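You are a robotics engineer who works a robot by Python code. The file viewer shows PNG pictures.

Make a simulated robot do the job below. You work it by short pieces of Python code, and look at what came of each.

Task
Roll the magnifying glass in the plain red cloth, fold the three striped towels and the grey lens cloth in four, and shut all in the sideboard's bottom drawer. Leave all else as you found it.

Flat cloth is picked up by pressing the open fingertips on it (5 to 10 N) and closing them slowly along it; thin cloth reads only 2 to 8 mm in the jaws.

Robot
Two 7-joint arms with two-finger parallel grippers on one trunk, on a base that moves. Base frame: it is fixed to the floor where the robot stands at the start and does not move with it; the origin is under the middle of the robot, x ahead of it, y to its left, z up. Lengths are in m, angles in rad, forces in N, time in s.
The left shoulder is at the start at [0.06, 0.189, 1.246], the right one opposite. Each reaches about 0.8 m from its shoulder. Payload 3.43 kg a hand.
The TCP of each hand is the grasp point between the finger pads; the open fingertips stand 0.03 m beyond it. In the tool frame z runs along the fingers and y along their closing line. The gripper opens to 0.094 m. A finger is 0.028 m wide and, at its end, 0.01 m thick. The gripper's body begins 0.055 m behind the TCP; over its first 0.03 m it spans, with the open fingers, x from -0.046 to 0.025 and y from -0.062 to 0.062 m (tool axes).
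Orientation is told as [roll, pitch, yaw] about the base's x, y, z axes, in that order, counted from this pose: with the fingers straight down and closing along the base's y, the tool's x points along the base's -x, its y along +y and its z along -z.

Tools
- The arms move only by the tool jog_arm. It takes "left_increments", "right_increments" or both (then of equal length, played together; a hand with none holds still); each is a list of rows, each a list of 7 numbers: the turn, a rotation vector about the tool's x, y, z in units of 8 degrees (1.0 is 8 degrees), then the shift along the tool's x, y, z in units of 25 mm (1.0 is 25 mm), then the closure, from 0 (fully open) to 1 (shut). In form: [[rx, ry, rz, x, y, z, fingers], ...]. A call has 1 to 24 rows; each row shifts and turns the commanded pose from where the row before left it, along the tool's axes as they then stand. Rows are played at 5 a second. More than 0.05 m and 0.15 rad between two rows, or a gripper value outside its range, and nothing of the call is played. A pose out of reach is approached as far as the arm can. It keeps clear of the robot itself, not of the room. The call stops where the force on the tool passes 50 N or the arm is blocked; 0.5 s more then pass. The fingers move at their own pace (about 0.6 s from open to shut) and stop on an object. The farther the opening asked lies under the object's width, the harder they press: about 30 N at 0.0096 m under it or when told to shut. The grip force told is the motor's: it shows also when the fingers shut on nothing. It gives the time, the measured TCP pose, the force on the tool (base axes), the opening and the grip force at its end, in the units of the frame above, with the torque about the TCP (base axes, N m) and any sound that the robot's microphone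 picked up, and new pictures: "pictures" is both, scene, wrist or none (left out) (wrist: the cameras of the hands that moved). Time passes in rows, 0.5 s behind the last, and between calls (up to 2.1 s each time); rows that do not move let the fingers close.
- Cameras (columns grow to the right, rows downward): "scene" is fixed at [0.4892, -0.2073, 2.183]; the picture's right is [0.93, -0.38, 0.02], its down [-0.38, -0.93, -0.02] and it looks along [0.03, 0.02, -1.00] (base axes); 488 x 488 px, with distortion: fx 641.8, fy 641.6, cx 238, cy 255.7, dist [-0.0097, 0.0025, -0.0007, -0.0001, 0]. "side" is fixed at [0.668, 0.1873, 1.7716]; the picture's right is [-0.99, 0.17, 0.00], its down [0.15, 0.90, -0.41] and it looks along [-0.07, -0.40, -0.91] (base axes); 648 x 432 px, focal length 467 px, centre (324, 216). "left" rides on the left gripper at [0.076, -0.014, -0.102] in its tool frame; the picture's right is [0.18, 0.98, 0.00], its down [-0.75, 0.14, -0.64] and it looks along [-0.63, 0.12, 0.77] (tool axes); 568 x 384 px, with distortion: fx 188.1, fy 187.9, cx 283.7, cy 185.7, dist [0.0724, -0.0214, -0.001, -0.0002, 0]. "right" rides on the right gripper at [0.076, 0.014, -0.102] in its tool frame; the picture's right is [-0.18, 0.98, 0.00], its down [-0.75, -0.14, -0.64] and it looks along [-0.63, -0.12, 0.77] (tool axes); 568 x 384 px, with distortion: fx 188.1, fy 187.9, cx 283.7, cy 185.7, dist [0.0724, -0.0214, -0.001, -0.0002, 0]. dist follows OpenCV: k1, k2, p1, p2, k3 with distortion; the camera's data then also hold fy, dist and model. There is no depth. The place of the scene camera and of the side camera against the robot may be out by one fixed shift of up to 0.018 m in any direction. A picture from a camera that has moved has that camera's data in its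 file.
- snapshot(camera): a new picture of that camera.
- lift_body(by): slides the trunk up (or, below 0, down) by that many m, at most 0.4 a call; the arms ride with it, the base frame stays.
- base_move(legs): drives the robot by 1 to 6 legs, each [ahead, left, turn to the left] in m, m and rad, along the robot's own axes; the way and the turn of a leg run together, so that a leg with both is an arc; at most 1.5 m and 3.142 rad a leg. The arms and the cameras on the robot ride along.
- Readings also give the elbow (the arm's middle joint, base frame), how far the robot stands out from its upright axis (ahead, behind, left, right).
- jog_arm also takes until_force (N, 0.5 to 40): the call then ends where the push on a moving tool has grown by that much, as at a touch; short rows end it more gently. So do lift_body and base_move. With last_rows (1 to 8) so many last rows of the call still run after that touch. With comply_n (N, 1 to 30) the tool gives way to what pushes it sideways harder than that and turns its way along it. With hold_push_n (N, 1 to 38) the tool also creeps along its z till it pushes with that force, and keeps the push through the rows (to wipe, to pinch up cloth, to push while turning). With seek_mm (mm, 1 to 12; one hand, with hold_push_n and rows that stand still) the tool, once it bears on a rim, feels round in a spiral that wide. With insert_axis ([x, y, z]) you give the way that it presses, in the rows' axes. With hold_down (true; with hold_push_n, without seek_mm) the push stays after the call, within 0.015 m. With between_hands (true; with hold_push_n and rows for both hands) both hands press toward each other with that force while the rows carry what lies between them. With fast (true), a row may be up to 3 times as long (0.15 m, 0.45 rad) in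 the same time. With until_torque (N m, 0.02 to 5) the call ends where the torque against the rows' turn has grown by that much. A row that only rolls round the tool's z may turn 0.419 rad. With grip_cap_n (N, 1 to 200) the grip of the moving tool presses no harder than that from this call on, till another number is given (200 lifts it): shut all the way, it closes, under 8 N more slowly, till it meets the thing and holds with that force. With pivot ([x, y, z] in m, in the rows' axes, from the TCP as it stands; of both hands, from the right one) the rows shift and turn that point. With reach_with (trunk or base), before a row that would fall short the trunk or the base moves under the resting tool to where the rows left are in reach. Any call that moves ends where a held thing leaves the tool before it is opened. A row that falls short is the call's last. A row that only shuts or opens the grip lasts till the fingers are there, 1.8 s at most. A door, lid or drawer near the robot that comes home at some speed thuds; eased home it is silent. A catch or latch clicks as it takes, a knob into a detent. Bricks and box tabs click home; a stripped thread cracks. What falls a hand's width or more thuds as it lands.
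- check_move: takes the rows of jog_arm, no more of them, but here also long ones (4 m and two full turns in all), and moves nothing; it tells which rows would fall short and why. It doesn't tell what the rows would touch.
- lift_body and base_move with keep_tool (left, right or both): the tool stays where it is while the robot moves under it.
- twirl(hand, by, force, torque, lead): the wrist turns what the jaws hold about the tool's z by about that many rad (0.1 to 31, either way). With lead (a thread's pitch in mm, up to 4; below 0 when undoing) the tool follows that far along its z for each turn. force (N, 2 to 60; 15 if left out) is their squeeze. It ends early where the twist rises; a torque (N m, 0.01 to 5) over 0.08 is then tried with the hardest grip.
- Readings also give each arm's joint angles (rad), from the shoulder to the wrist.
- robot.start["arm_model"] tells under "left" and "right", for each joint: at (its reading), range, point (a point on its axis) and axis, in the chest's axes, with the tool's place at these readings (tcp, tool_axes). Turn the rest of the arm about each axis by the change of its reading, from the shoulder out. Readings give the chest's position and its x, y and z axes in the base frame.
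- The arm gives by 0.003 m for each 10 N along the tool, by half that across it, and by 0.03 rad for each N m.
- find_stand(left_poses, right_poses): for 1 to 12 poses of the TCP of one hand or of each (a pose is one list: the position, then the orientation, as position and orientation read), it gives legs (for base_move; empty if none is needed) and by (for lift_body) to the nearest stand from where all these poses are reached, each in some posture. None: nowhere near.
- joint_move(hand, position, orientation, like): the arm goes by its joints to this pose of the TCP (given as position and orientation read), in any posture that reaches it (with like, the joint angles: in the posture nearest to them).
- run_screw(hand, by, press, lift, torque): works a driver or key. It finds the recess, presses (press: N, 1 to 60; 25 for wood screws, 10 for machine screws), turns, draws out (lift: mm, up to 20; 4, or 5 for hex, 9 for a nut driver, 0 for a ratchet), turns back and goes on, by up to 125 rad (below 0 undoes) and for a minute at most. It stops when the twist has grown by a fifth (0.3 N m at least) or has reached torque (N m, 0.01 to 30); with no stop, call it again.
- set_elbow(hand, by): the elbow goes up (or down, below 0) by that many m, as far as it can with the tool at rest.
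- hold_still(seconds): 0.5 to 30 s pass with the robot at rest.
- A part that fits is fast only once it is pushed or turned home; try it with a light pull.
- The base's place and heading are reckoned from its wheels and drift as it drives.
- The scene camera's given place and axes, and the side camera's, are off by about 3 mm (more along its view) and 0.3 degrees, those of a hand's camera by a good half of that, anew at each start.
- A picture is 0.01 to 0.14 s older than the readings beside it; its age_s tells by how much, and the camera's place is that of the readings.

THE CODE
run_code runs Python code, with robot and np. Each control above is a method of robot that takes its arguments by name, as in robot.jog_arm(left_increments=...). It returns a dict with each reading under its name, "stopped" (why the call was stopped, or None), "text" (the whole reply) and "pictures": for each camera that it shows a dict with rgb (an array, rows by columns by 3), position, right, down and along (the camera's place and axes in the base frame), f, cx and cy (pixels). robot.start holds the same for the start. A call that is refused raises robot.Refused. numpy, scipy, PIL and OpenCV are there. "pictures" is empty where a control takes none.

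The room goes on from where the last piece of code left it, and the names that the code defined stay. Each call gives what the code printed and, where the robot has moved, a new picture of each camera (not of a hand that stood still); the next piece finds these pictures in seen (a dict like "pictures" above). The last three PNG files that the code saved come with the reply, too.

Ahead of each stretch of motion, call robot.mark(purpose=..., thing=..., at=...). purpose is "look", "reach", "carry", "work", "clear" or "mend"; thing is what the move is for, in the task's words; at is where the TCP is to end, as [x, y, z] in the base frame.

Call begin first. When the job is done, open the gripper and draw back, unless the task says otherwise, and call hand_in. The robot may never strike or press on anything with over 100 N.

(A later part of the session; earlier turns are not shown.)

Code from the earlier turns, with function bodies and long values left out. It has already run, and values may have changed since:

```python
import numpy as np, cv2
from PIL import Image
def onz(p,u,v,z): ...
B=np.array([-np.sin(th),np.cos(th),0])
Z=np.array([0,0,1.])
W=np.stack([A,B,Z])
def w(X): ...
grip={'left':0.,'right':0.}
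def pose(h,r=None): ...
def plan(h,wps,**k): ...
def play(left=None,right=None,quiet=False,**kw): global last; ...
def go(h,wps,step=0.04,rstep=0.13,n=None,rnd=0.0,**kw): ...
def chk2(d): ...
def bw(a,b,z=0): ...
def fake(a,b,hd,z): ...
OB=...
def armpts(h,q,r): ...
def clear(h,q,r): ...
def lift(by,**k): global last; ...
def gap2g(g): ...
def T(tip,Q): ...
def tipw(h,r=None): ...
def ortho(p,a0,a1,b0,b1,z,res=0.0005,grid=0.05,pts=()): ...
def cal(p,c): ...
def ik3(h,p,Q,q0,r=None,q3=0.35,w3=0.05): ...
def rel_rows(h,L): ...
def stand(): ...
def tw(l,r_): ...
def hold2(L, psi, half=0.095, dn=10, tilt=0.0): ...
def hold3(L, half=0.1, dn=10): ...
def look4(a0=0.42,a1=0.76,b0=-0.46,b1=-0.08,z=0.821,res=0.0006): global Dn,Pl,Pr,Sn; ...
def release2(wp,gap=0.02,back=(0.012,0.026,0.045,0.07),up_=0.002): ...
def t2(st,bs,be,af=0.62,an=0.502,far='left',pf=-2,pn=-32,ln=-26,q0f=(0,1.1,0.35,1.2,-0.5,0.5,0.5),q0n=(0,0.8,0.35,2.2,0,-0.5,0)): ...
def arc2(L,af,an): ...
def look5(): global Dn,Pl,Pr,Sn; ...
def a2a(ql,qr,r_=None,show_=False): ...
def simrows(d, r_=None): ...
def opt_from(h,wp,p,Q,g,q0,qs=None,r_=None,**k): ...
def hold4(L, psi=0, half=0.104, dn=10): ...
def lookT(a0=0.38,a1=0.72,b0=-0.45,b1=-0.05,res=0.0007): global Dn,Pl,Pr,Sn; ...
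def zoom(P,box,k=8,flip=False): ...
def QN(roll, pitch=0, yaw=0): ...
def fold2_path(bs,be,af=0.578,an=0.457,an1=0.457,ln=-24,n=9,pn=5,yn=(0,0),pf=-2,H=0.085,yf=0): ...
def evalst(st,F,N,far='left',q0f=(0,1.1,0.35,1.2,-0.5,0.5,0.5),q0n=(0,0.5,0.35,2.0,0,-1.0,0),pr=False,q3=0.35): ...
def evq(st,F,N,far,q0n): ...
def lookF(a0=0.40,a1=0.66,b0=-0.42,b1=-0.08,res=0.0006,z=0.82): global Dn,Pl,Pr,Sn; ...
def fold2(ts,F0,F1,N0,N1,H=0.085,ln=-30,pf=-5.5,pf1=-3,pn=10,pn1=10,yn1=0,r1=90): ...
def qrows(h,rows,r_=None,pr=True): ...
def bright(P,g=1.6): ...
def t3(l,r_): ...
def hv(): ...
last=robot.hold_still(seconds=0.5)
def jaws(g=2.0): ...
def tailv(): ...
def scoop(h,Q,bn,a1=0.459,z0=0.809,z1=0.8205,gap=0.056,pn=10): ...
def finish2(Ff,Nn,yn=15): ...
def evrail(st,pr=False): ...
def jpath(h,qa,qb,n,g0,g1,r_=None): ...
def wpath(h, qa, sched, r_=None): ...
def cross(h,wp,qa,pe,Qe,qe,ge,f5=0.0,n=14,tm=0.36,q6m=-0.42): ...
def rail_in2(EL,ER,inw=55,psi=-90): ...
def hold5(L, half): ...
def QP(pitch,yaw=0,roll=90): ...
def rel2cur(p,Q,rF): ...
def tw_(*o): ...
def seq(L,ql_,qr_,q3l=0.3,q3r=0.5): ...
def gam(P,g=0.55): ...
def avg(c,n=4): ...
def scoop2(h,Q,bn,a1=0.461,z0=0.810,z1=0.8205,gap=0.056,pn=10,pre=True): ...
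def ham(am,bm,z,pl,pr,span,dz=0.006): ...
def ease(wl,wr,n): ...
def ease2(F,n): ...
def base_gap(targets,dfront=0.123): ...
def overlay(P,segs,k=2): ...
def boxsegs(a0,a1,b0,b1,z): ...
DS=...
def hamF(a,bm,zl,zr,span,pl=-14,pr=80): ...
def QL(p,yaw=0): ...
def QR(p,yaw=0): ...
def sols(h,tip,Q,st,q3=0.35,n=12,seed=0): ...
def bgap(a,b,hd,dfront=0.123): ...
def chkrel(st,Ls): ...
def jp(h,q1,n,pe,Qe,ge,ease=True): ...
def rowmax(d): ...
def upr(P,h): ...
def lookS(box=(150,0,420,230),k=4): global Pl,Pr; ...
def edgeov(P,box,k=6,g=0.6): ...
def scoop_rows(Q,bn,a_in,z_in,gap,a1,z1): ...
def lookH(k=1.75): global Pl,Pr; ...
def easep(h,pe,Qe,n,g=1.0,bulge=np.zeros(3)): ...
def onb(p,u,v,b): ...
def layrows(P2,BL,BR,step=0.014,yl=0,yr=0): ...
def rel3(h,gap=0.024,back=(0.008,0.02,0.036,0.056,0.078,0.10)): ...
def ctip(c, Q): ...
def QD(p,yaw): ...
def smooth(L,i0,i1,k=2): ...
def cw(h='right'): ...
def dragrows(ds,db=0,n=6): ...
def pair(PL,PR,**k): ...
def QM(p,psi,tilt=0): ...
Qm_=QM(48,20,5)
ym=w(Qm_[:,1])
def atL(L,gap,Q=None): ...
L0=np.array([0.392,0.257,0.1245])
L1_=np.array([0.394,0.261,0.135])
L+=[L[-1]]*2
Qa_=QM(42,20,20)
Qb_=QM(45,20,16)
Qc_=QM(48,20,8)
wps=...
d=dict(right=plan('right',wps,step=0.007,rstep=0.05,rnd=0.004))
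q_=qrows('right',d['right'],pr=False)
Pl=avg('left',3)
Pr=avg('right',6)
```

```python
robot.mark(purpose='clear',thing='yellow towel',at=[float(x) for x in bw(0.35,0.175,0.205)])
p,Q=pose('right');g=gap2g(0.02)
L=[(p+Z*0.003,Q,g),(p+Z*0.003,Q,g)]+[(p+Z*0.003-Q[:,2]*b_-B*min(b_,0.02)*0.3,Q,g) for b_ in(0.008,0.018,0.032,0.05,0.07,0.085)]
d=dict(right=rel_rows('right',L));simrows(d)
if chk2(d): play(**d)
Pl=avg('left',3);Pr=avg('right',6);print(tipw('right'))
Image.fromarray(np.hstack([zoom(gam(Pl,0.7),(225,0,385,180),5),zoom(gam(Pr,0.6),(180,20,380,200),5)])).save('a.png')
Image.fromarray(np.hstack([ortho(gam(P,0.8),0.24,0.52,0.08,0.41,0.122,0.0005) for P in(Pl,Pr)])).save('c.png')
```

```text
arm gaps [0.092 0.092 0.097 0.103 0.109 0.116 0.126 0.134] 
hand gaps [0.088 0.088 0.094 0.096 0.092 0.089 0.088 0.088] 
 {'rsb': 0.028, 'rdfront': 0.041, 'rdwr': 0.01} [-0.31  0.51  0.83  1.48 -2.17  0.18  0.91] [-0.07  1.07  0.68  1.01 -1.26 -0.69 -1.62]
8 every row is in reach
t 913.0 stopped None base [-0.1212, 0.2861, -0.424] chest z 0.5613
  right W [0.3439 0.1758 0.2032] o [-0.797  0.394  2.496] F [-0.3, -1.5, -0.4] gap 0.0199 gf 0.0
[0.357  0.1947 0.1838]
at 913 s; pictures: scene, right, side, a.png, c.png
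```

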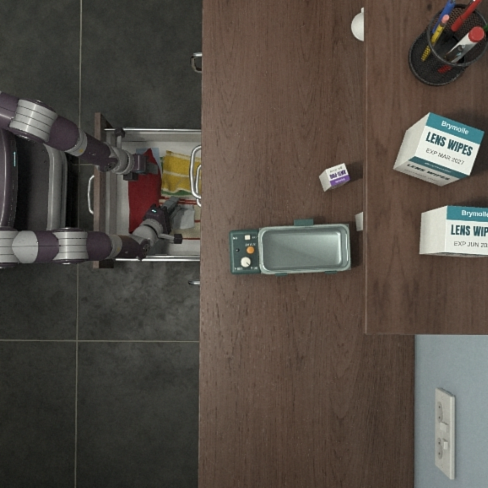

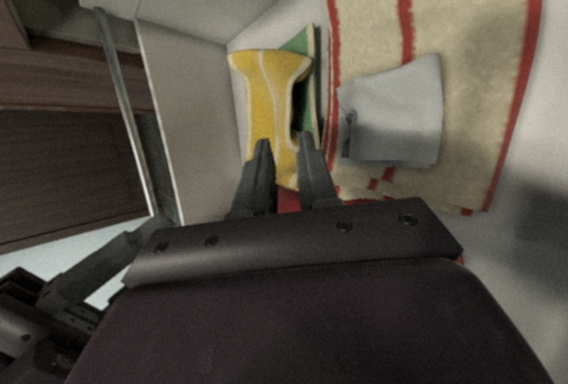

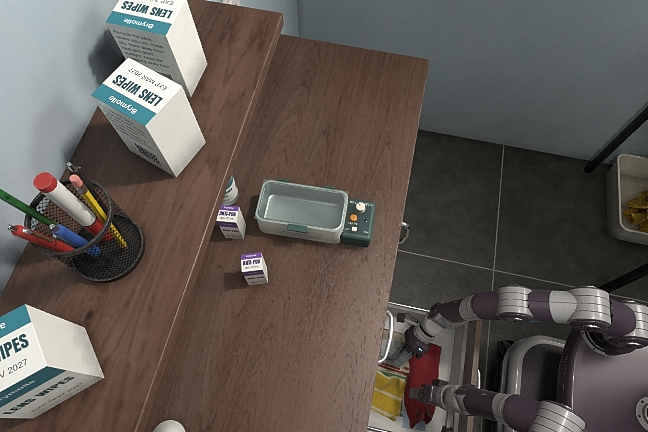

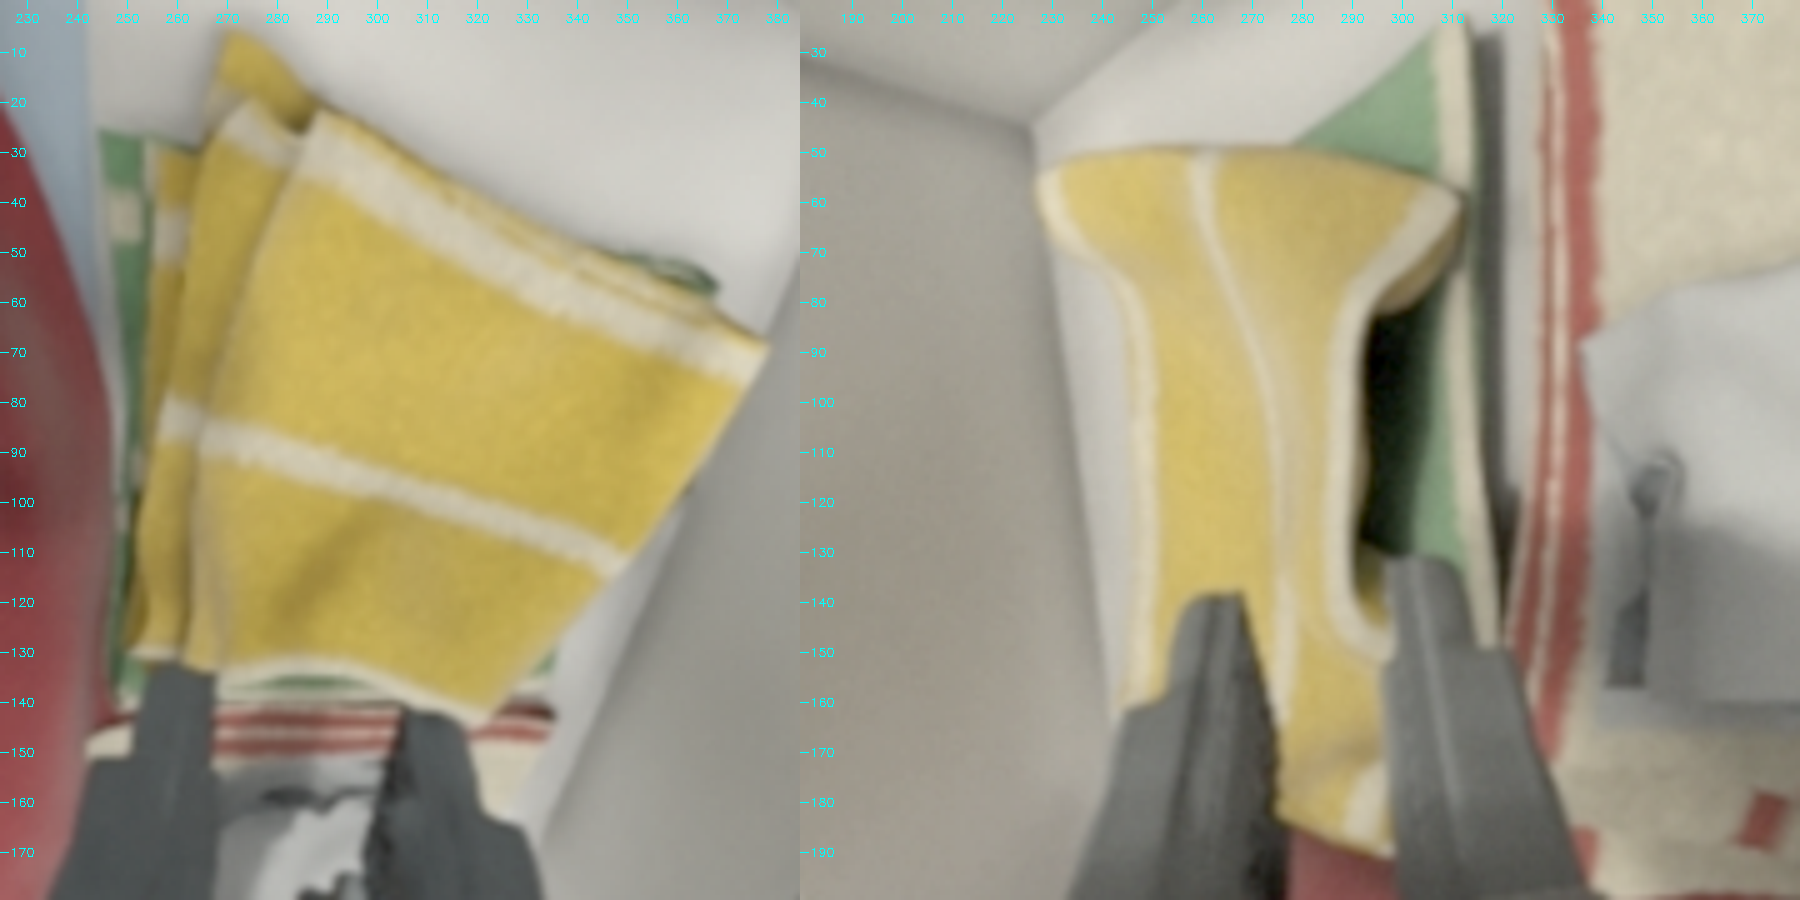

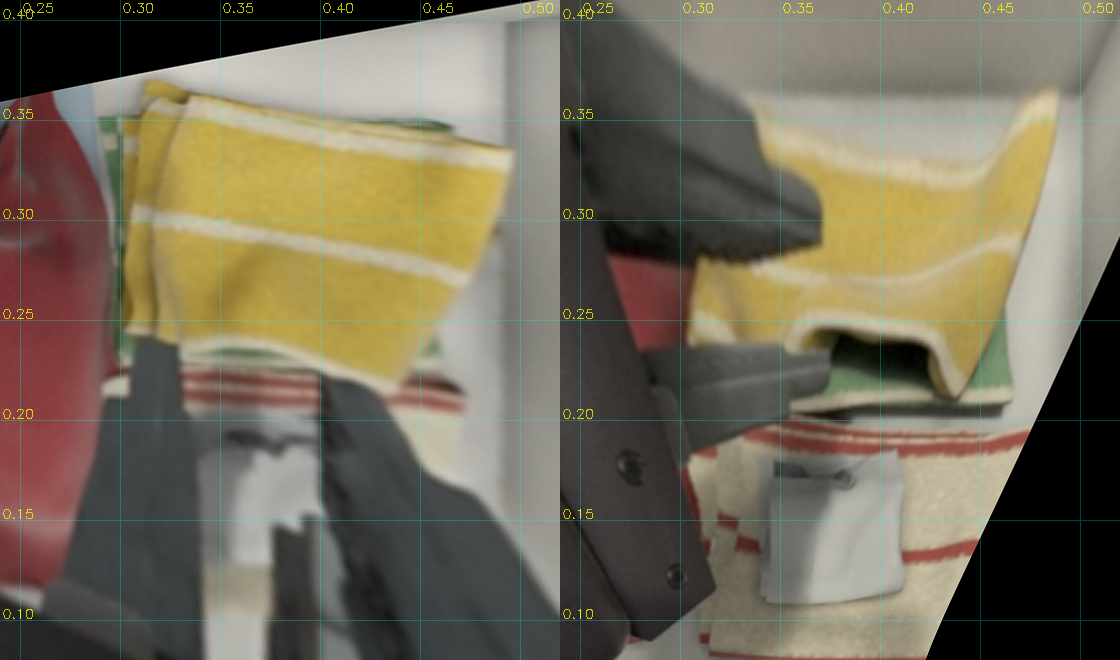

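```python
Qe_=QM(48,26,6);print((W@Qe_).round(2))
robot.mark(purpose='mend',thing='raised edge of the yellow towel',at=[float(x) for x in T((0.443,0.247,0.125),Qe_)])
for uv in((292,84),(292,100),(292,130),(311,60),(303,80),(296,150)):print(uv,[w(onz(Pr,*uv,z)).round(3) for z in(0.115,0.125,0.135)])
wps=[atL((0.384,0.214,0.137),0.042,Qe_),atL((0.392,0.232,0.1235),0.042,Qe_),atL((0.399,0.25,0.1225),0.042,Qe_),atL((0.424,0.252,0.125),0.042,Qe_)]
dd=dict(right=plan('right',wps+[(T((0.446,0.247,0.124),Qe_),Qe_,1)],step=0.012,rstep=0.06));simrows(dd)
if chk2(dd):
    go('right',wps[:1],step=0.016,rstep=0.06)
    go('right',wps[1:],step=0.007,rnd=0.004,until_force=4)
Pl=avg('left',3);Pr=avg('right',6);print(tipw('right'))
Image.fromarray(np.hstack([zoom(gam(Pl,0.7),(225,0,385,180),5),zoom(gam(Pr,0.6),(180,20,380,200),5)])).save('a.png')
```

```text
[[ 0.86  0.07  0.51]
 [-0.29 -0.74  0.6 ]
 [ 0.42 -0.67 -0.62]]
(292, 84) [array([0.426, 0.245, 0.115]), array([0.423, 0.236, 0.125]), array([0.419, 0.226, 0.135])]
(292, 100) [array([0.41 , 0.246, 0.115]), array([0.408, 0.237, 0.125]), array([0.405, 0.227, 0.135])]
(292, 130) [array([0.378, 0.249, 0.115]), array([0.377, 0.239, 0.125]), array([0.376, 0.23 , 0.135])]
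(311, 60) [array([0.441, 0.218, 0.115]), array([0.437, 0.21 , 0.125]), array([0.432, 0.202, 0.135])]
(303, 80) [array([0.426, 0.229, 0.115]), array([0.423, 0.22 , 0.125]), array([0.419, 0.212, 0.135])]
(296, 150) [array([0.354, 0.244, 0.115]), array([0.355, 0.235, 0.125]), array([0.355, 0.226, 0.135])]
arm gaps [0.127 0.12  0.114 0.107 0.102 0.097 0.091 0.084 0.079 0.079 0.08  0.086
 0.09  0.095] 
hand gaps [0.087 0.086 0.086 0.087 0.089 0.091 0.086 0.077 0.071 0.071 0.072 0.079
 0.086 0.094] 
 {'rsb': -0.012, 'rdfront': 0.034, 'rdwr': 0.011} [-0.31  0.51  0.83  1.48 -2.17  0.18  0.91] [-0.18  1.76  0.11  0.56 -1.48 -0.55 -1.16]
14 every row is in reach
t 914.3 stopped None base [-0.1212, 0.2861, -0.424] chest z 0.5613
  right W [0.3672 0.2116 0.1699] o [-0.827  0.431  2.414] F [-0.3, -1.7, 0.0] gap 0.042 gf 0.1
t 917.4 stopped None base [-0.1212, 0.2861, -0.424] chest z 0.5613
  right W [0.4068 0.2496 0.1573] o [-0.826  0.431  2.414] F [-0.3, -1.5, -0.3] gap 0.042 gf 0.2
[0.422  0.2677 0.1388]
at 917 s; pictures: scene, right, side, a.png
```

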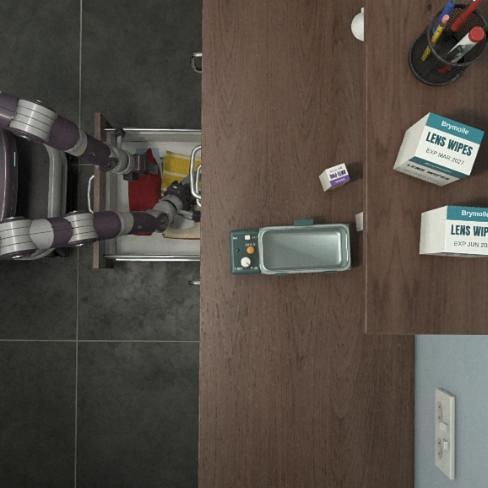

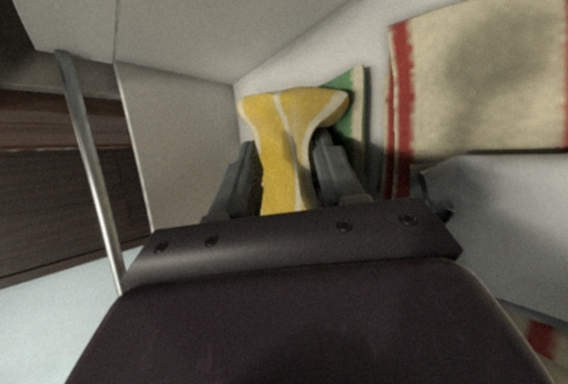

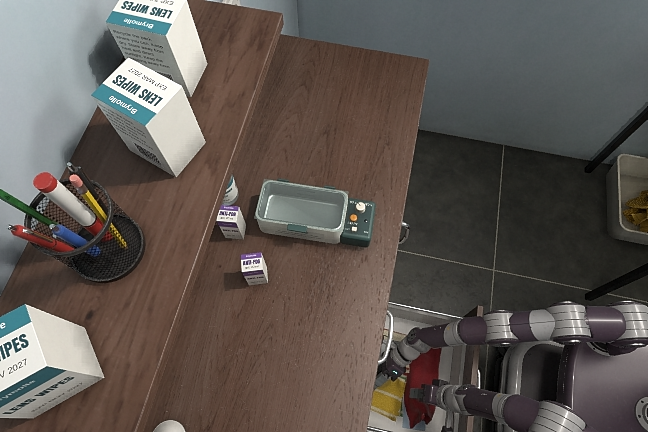

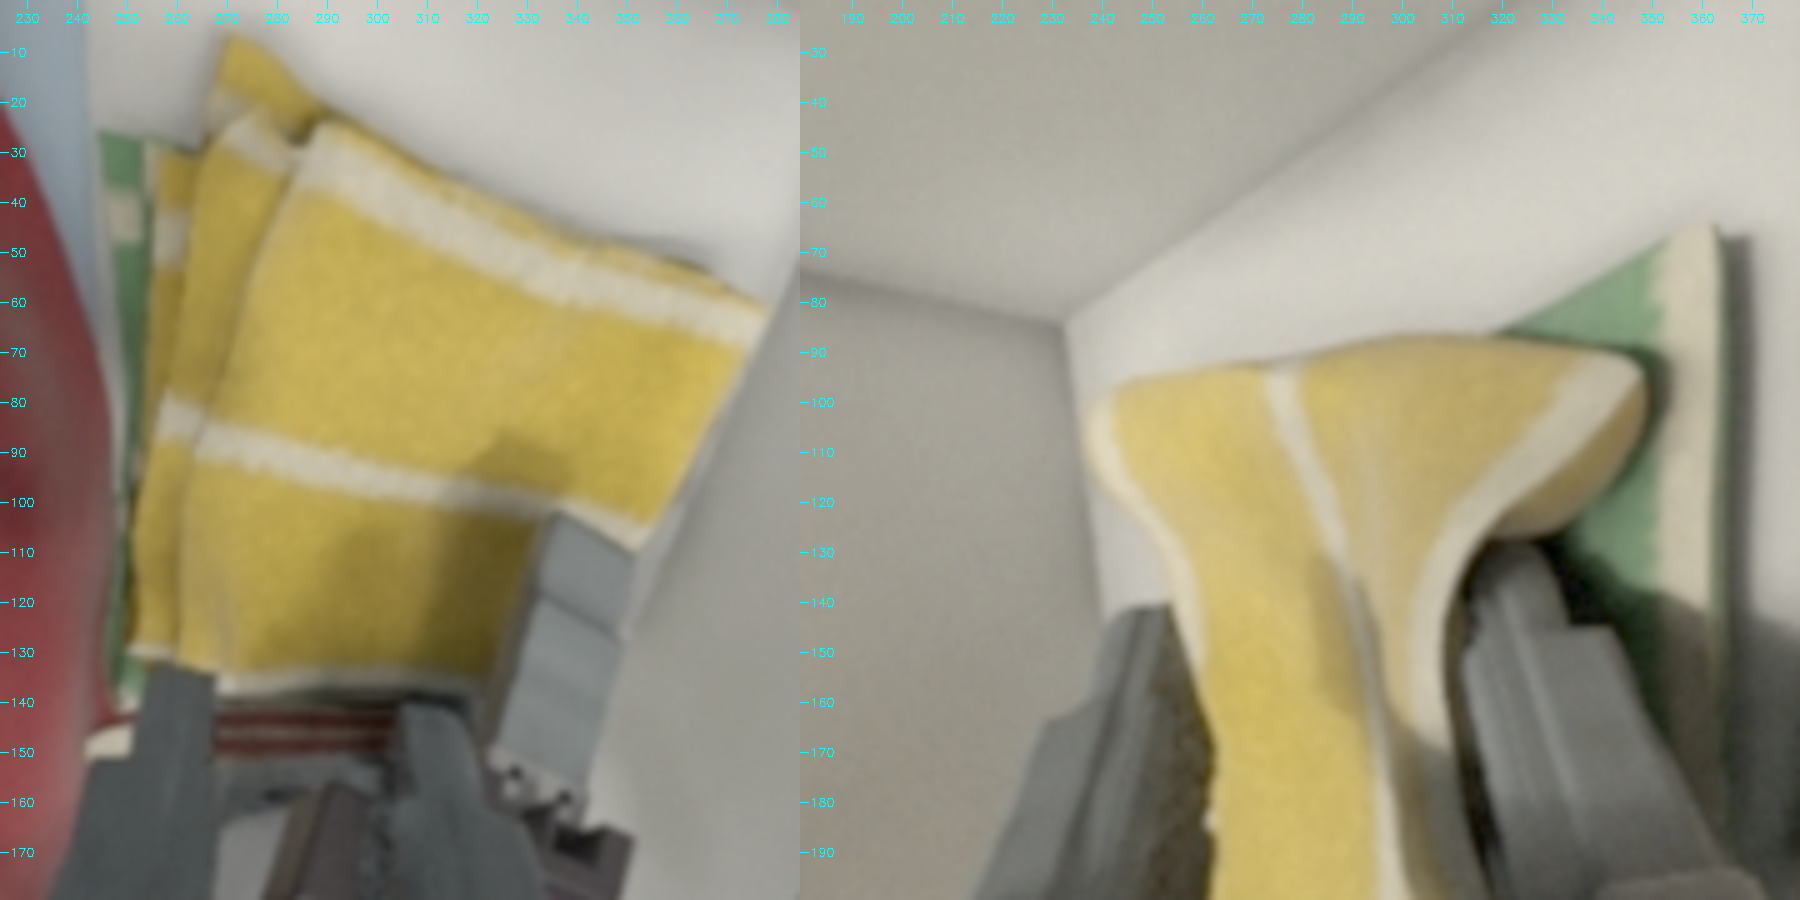

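```python
robot.mark(purpose='clear',thing='yellow towel',at=[float(x) for x in bw(0.38,0.19,0.20)])
wps=[atL((0.427,0.243,0.1235),0.042,Qe_),atL((0.426,0.228,0.1245),0.042,Qe_),atL((0.418,0.208,0.138),0.042,Qe_),atL((0.392,0.185,0.17),0.042,Qe_)]
d=dict(right=plan('right',wps,step=0.011,rnd=0.004));simrows(d)
if chk2(d): play(**d)
Pl=avg('left',3);Pr=avg('right',6);print(tipw('right'))
Image.fromarray(np.hstack([zoom(gam(Pl,0.7),(225,0,385,180),5),zoom(gam(Pr,0.6),(180,20,380,200),5)])).save('a.png')
Image.fromarray(np.hstack([ortho(gam(P,0.8),0.24,0.52,0.08,0.41,0.122,0.0005) for P in(Pl,Pr)])).save('c.png')
```

```text
arm gaps [0.087 0.094 0.1   0.105 0.11  0.114 0.117 0.12  0.124] 
hand gaps [0.081 0.09  0.098 0.105 0.102 0.098 0.094 0.091 0.09 ] 
 {'rsb': 0.009, 'rdfront': 0.046, 'rdwr': 0.008} [-0.31  0.51  0.83  1.48 -2.17  0.18  0.91] [-0.09  1.15  0.62  0.93 -1.18 -0.66 -1.61]
9 every row is in reach
t 919.6 stopped None base [-0.1212, 0.2861, -0.424] chest z 0.5613
  right W [0.3763 0.1834 0.2027] o [-0.817  0.433  2.417] F [-0.1, -1.3, -0.1] gap 0.042 gf 0.1
[0.3914 0.2013 0.1841]
at 920 s; pictures: scene, right, side, a.png, c.png
```

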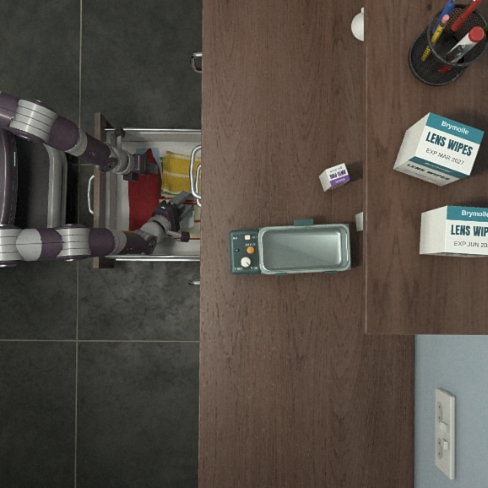

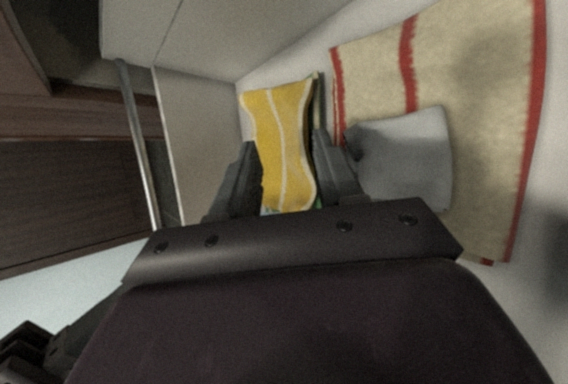

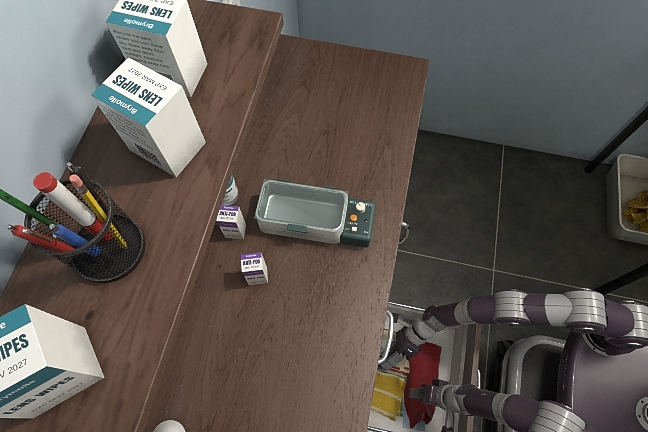

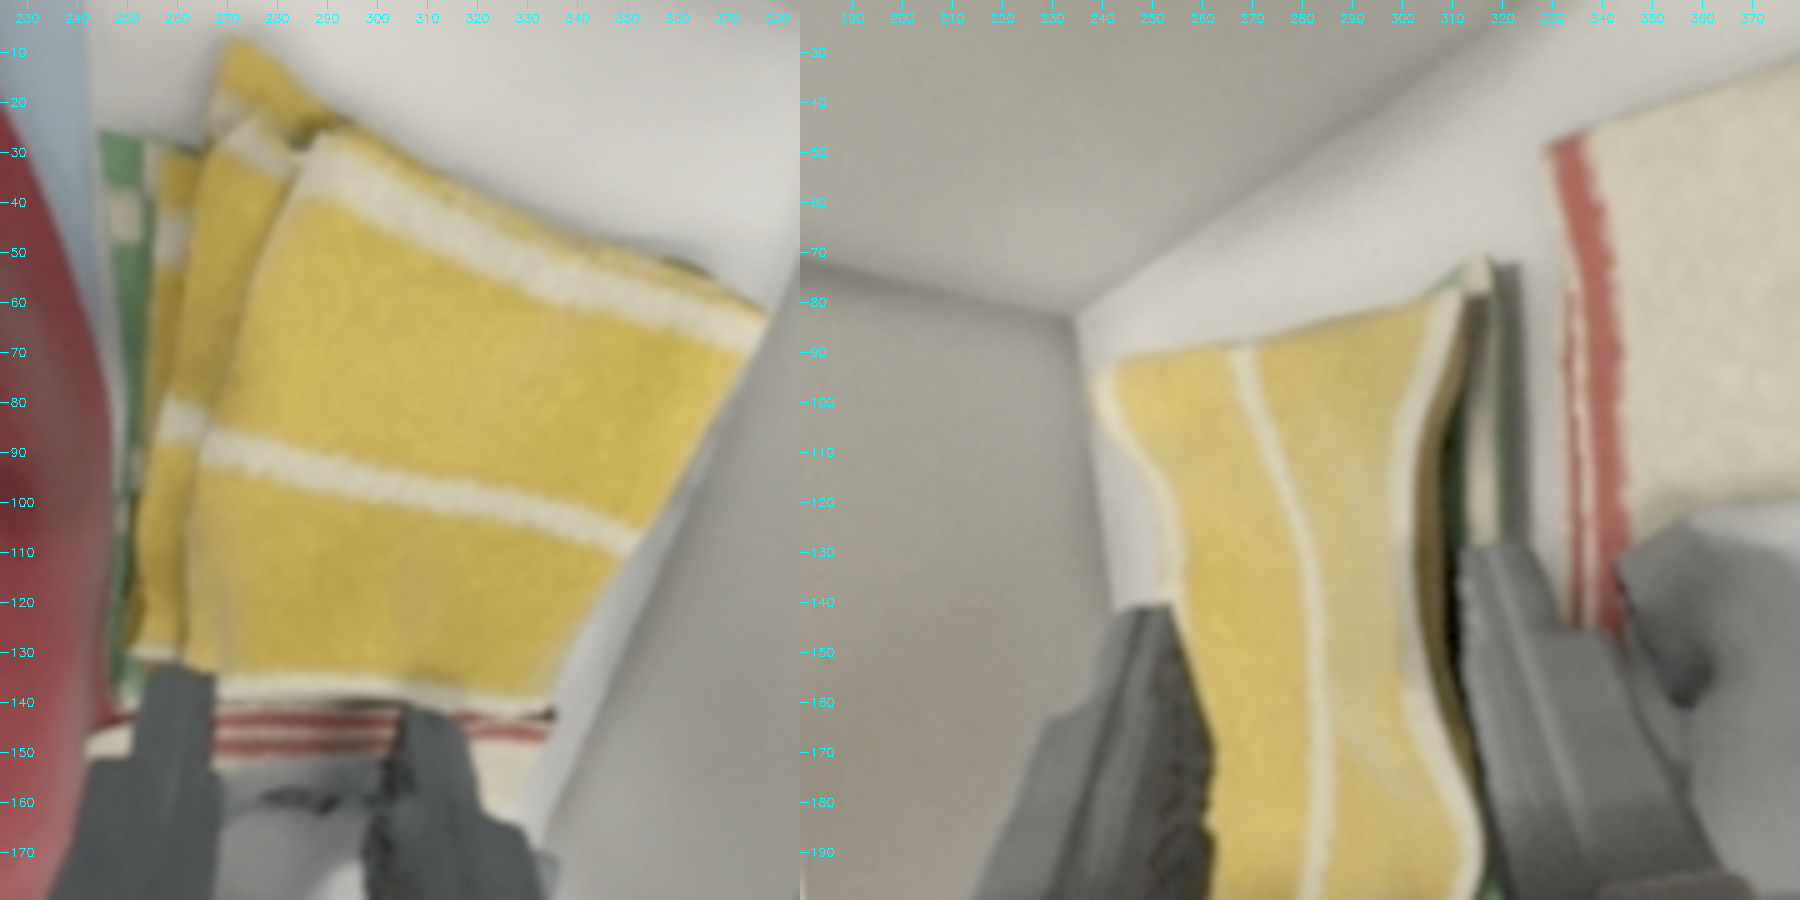

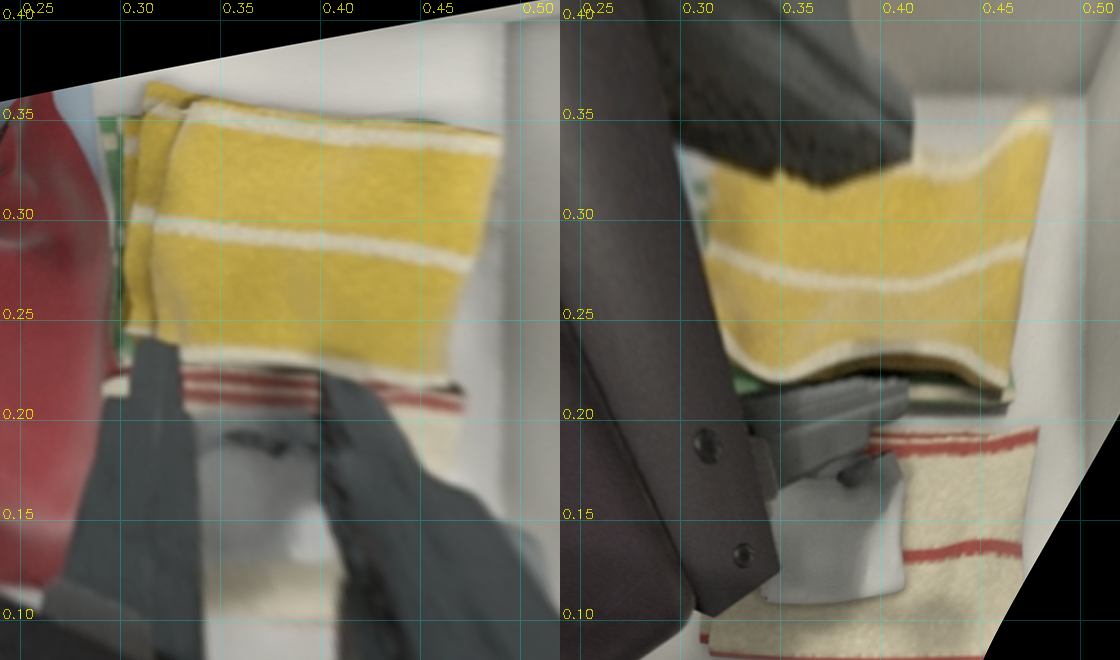

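```python
s0=stand();sP=(s0[0],s0[1],s0[2],s0[3]+0.125);rP=fake(*sP);bP=0.14
OBs=dict(OB)
q=np.array(last['right_joint angles']);qL=np.array(last['left_joint angles'])
print({k:v for k,v in clear('right',q,rP).items() if v<0.06},{k:v for k,v in clear('left',qL,rP).items() if v<0.08})
for dz in(0.04,0.08):print({k:v for k,v in clear('right',q,fake(*s0[:3],s0[3]+dz)).items() if v<0.05})
Lw=[((0.33,0.18,0.345),QN(90,50,35)),((0.24,0.155,0.365),QN(90,58,15)),((0.13,0.14,0.36),QR(66)),((0.095,bP,0.315),QR(68)),((0.10,bP,0.265),QR(68))]+[((a,bP,0.262),QR(np.interp(a,[0.116,0.466],[68,37]))) for a in np.linspace(0.116,0.466,8)]
for tip,Q in Lw:
    q,e1,e2=ik3('right',T(tip,Q),Q,q,rP,0.5);print(np.round(tip,3),q.round(2),round(e1,3),a2a(qL,q,rP).min().round(3),{k:v for k,v in clear('right',q,rP).items() if v<0.04})
pl,Ql=pose('left')
c=robot.check_move(right_increments=rel_rows('right',[(*rel2cur(T(t,Q),Q,rP),1) for t,Q in Lw]));print(c['text'])
```

```text
{'sb': 0.046, 'h2': 0.036} {}
{'sb': 0.046, 'dwr': 0.04}
{'sb': 0.046, 'h2': 0.047}
[0.33  0.18  0.345] [-0.2   0.89  0.5   1.52 -0.61 -0.5  -1.37] 0.0 0.045 {}
[0.24  0.155 0.365] [-0.34  0.7   0.5   1.92  0.06 -0.53 -1.57] 0.0 0.046 {}
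[0.13 0.14 0.36] [-0.53  0.65  0.5   2.2   0.35 -0.61 -1.39] 0.0 0.036 {}
[0.095 0.14  0.315] [-0.59  0.84  0.5   2.2   0.3  -0.74 -1.26] 0.0 0.01 {}
[0.1   0.14  0.265] [-0.58  1.02  0.5   2.05  0.28 -0.78 -1.25] 0.0 0.005 {}
[0.116 0.14  0.262] [-0.55  1.02  0.5   2.    0.28 -0.74 -1.29] 0.0 0.013 {}
[0.166 0.14  0.262] [-0.48  1.02  0.5   1.89  0.3  -0.71 -1.39] 0.0 0.028 {'dfront': 0.024}
[0.216 0.14  0.262] [-0.43  1.05  0.5   1.76  0.32 -0.69 -1.47] 0.0 0.04 {'dfront': -0.001}
[0.266 0.14  0.262] [-0.39  1.08  0.5   1.61  0.34 -0.66 -1.54] 0.0 0.05 {'dfront': 0.007}
[0.316 0.14  0.262] [-0.35  1.13  0.5   1.44  0.35 -0.63 -1.61] 0.0 0.048 {'dfront': 0.038}
[0.366 0.14  0.262] [-0.32  1.2   0.5   1.24  0.37 -0.58 -1.67] 0.0 0.045 {}
[0.416 0.14  0.262] [-0.3   1.3   0.5   1.    0.41 -0.52 -1.75] 0.0 0.05 {}
[0.466 0.14  0.262] [-0.27  1.44  0.5   0.66  0.5  -0.42 -1.88] 0.0 0.055 {'sb': 0.034}
right hand would fall short: row 5 (row 5: the arm would meet the robot's body; short by 0.012 m and 0.0 rad; another posture of the arm reaches the last pose; with reach_with the robot looks for a place from which the rows are in reach)
at 920 s; pictures: scene, side
```

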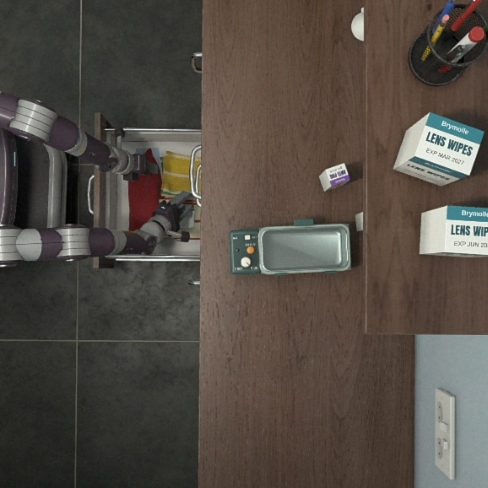

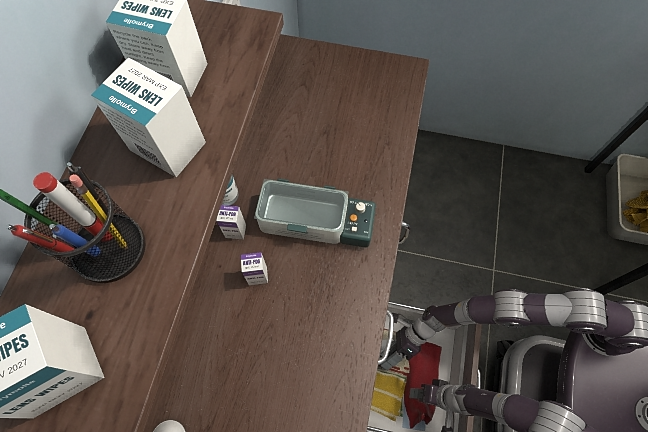

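```python
bP=0.115
robot.mark(purpose='reach',thing="sideboard's bottom drawer",at=[float(x) for x in T((0.112,bP,0.266),QR(69))])
lift(0.125)
t0=tipw('right');print(t0,tipw('left'))
Lw=[((0.33,0.175,0.345),QN(90,50,35)),((0.24,0.145,0.365),QN(90,58,15)),((0.135,bP,0.362),QR(66)),((0.098,bP,0.325),QR(69)),((0.102,bP,0.266),QR(69))]
gs=np.linspace(grip['right'],1,len(Lw)+1)[1:];gs[-2:]=1
d=dict(right=plan('right',[(T(t,Q),Q,g) for (t,Q),g in zip(Lw,gs)],step=0.028,rstep=0.11,rnd=0.02));print(rowmax(d));simrows(d);chk2(d)
push=[(T((a,bP,0.266),QR(np.interp(a,[0.116,0.466],[69,37]))),QR(np.interp(a,[0.116,0.466],[69,37])),1) for a in np.linspace(0.116,0.47,8)]
print(robot.check_move(right_increments=rel_rows('right',[(T(t,Q),Q,1) for t,Q in Lw]+push))['text'])
Pl=avg('left',3);Pr=avg('right',4);Sn=cal(avg('scene',3),'scene')
Image.fromarray(np.hstack([ortho(gam(P,0.8),0.10,0.52,0.0,0.44,0.118,0.0007) for P in(Sn,Pl,Pr)])).save('c.png')
```

```text
t 921.6 stopped None base [-0.1212, 0.2861, -0.424] chest z 0.6812
  left W [0.2738 0.2863 0.3981] o [ 0.451 -0.001 -1.969] F [-0.1, 1.0, 0.9] gap 0.0264 gf 0.1
  right W [0.376  0.1829 0.3275] o [-0.817  0.433  2.417] F [-0.1, -1.5, -0.1] gap 0.042 gf 0.1
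[0.3912 0.2009 0.3089] [0.2869 0.2863 0.3711]
{'right': (np.float64(0.107), np.float64(0.027))}
arm gaps [0.12  0.115 0.111 0.108 0.103 0.099 0.095 0.089 0.084 0.079 0.077 0.084
 0.09  0.087 0.083 0.076 0.069 0.068 0.069] 
hand gaps [0.081 0.074 0.068 0.063 0.058 0.055 0.052 0.051 0.051 0.053 0.058 0.062
 0.07  0.081 0.094 0.104 0.114 0.12  0.126] 
 {'rh2': 0.044} [-0.31  0.56  0.7   1.58 -2.28  0.19  1.03] [-0.46  0.57  1.16  1.66  0.27 -0.6  -1.38]
19 every row is in reach
every row is in reach
at 922 s; pictures: scene, right, left, side, c.png
```

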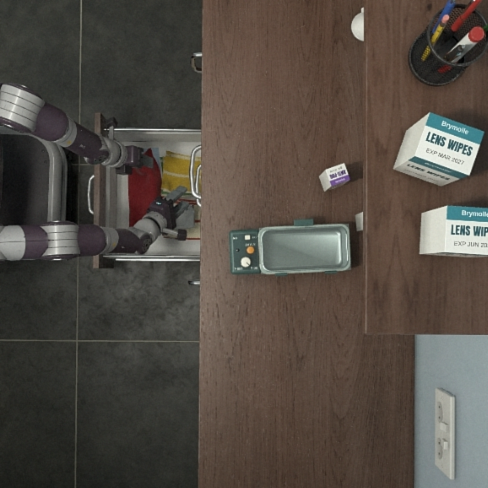

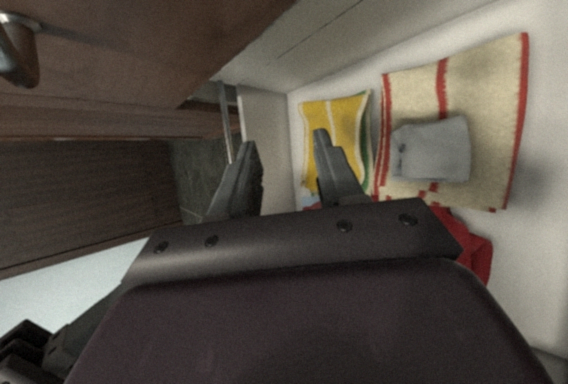

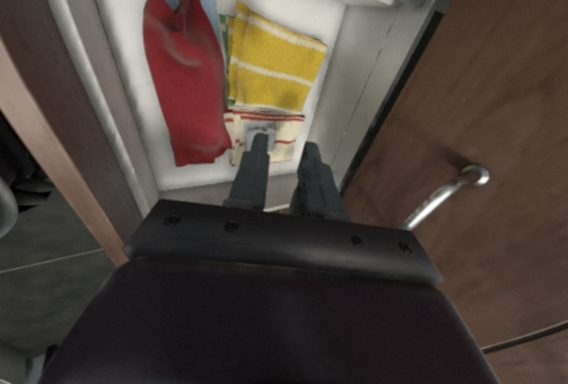

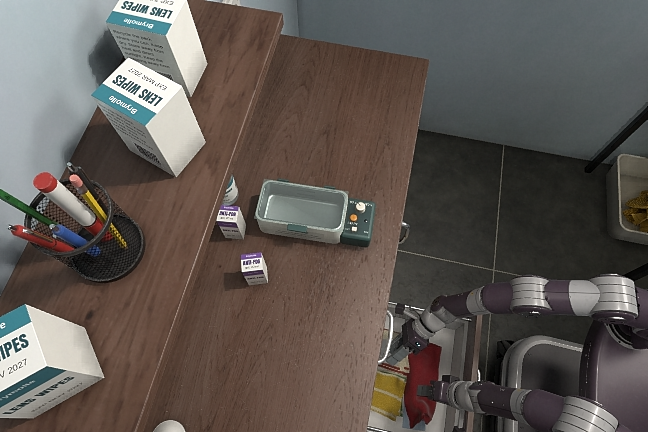

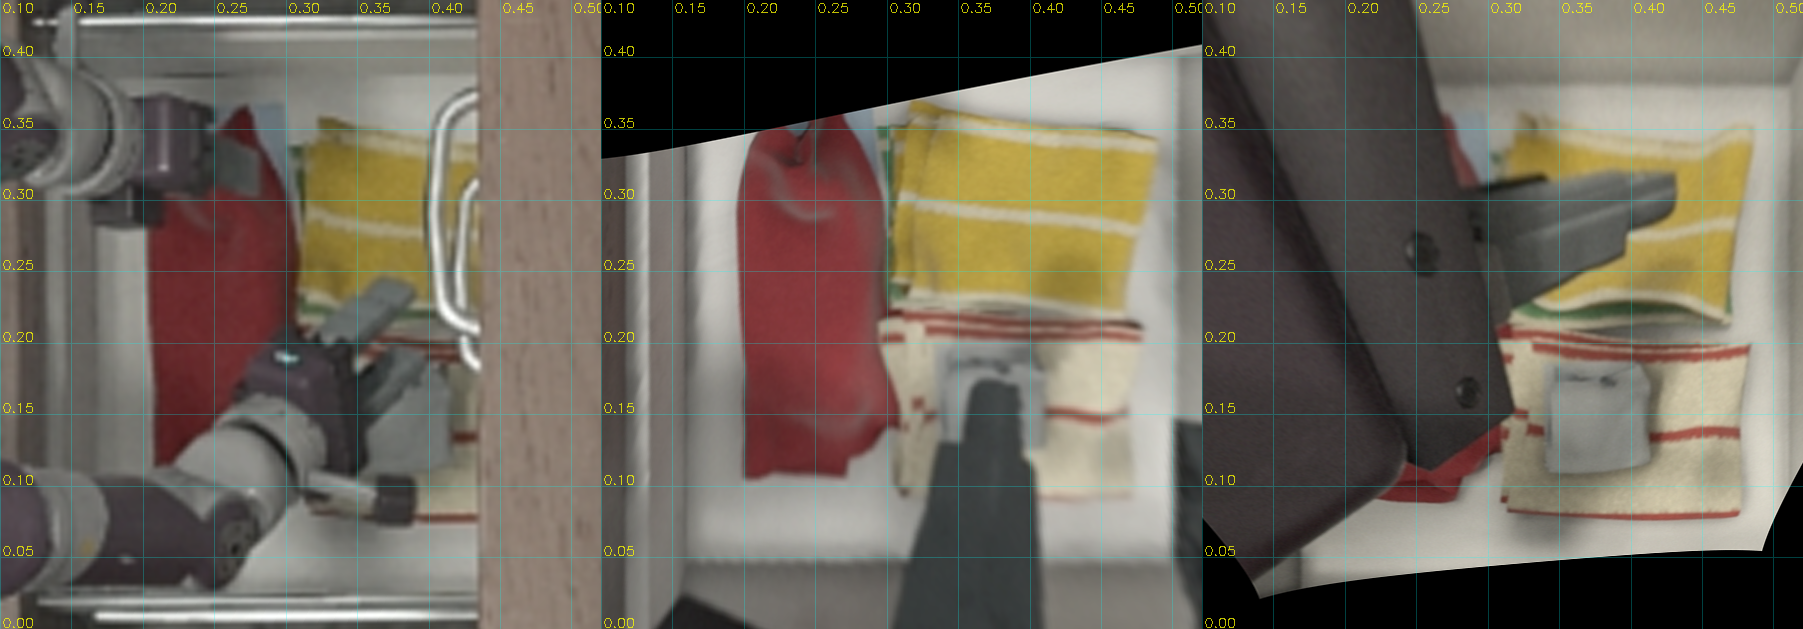

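```python
play(**d);print(tipw('right'),last['right_joint angles'])
Pr=avg('right',4);Pl=avg('left',2)
Image.fromarray(overlay(Pr,DS+[((0.125,0.0,0.266),(0.125,0.4,0.266))],2)).save('a.png')
```

```text
t 926.4 stopped None base [-0.1212, 0.2861, -0.424] chest z 0.6812
  right W [0.0919 0.1166 0.2949] o [-0.366  0.002  1.174] F [-0.3, -0.1, 0.0] gap 0.0 gf 22.9
[0.1026 0.1166 0.2669] [-0.473, 0.52, 1.222, 1.621, 0.293, -0.574, -1.398]
at 926 s; pictures: scene, right, side, a.png
```

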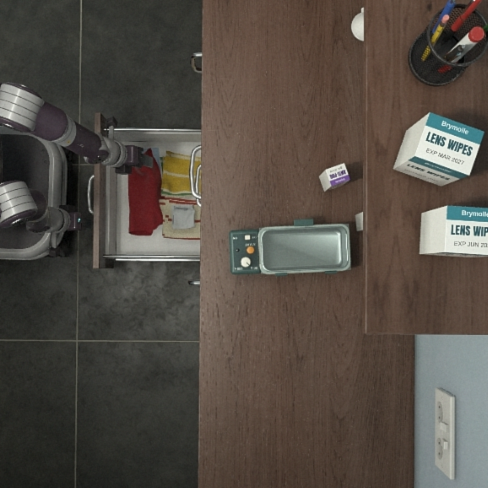

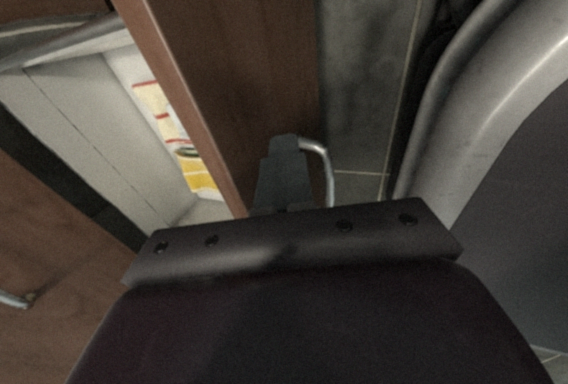

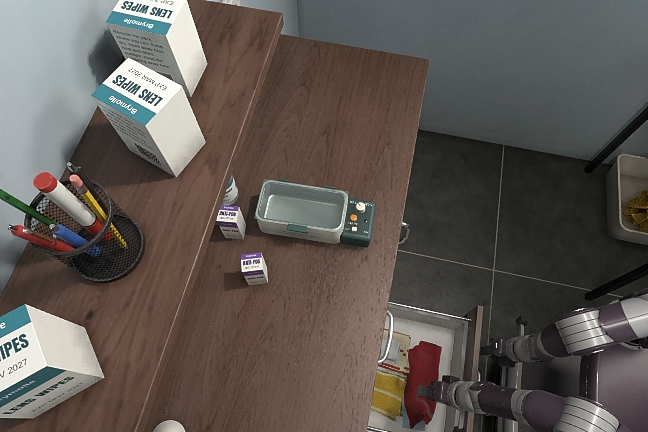

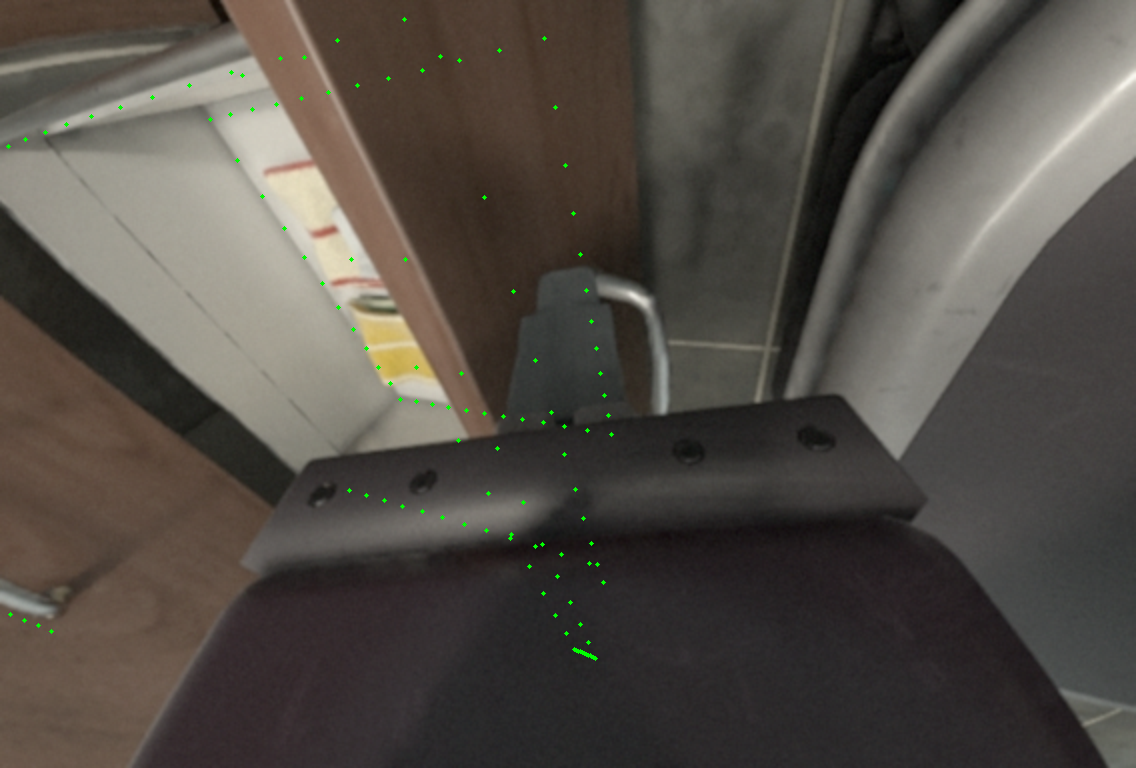

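```python
def PP(a,z=0.265): 
    Q=QR(np.interp(a,[0.116,0.466],[69,37]));return (T((a,bP+0.001,z),Q),Q,1.0)
robot.mark(purpose='work',thing="sideboard's bottom drawer",at=[float(x) for x in PP(0.466)[0]])
a0=tipw('right')[0];tt=np.linspace(0,1,25)[1:];aa=a0+(0.432-a0)*(0.15*tt+0.85*(1-np.cos(np.pi*tt))/2)
d=dict(right=rel_rows('right',[PP(a) for a in aa]));print(rowmax(d));simrows(d)
if chk2(d): play(**d)
print(tipw('right'),last['right_joint angles'])
```

```text
{'right': (np.float64(0.032), np.float64(0.02))}
arm gaps [0.075 0.076 0.077 0.078 0.08  0.081 0.083 0.084 0.085 0.086 0.086 0.083
 0.081 0.079 0.079 0.078 0.079 0.08  0.08  0.08  0.081 0.082 0.082 0.082] 
hand gaps [0.125 0.122 0.118 0.113 0.108 0.103 0.099 0.095 0.092 0.091 0.088 0.083
 0.079 0.076 0.074 0.072 0.072 0.073 0.074 0.076 0.077 0.077 0.077 0.077] 
 {'rdfront': -0.0} [-0.31  0.56  0.7   1.58 -2.28  0.19  1.03] [-0.23  1.22  0.7   0.8   0.35 -0.47 -1.75]
24 every row is in reach
t 931.7 stopped None base [-0.1212, 0.2861, -0.424] chest z 0.6812
  right W [0.4083 0.1154 0.2837] o [-0.866 -0.002  1.171] F [-1.5, -0.3, -1.4] gap 0.0 gf 21.9
[0.4311 0.1154 0.2643] [-0.229, 1.211, 0.695, 0.827, 0.353, -0.473, -1.751]
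at 932 s; pictures: scene, right, side
```

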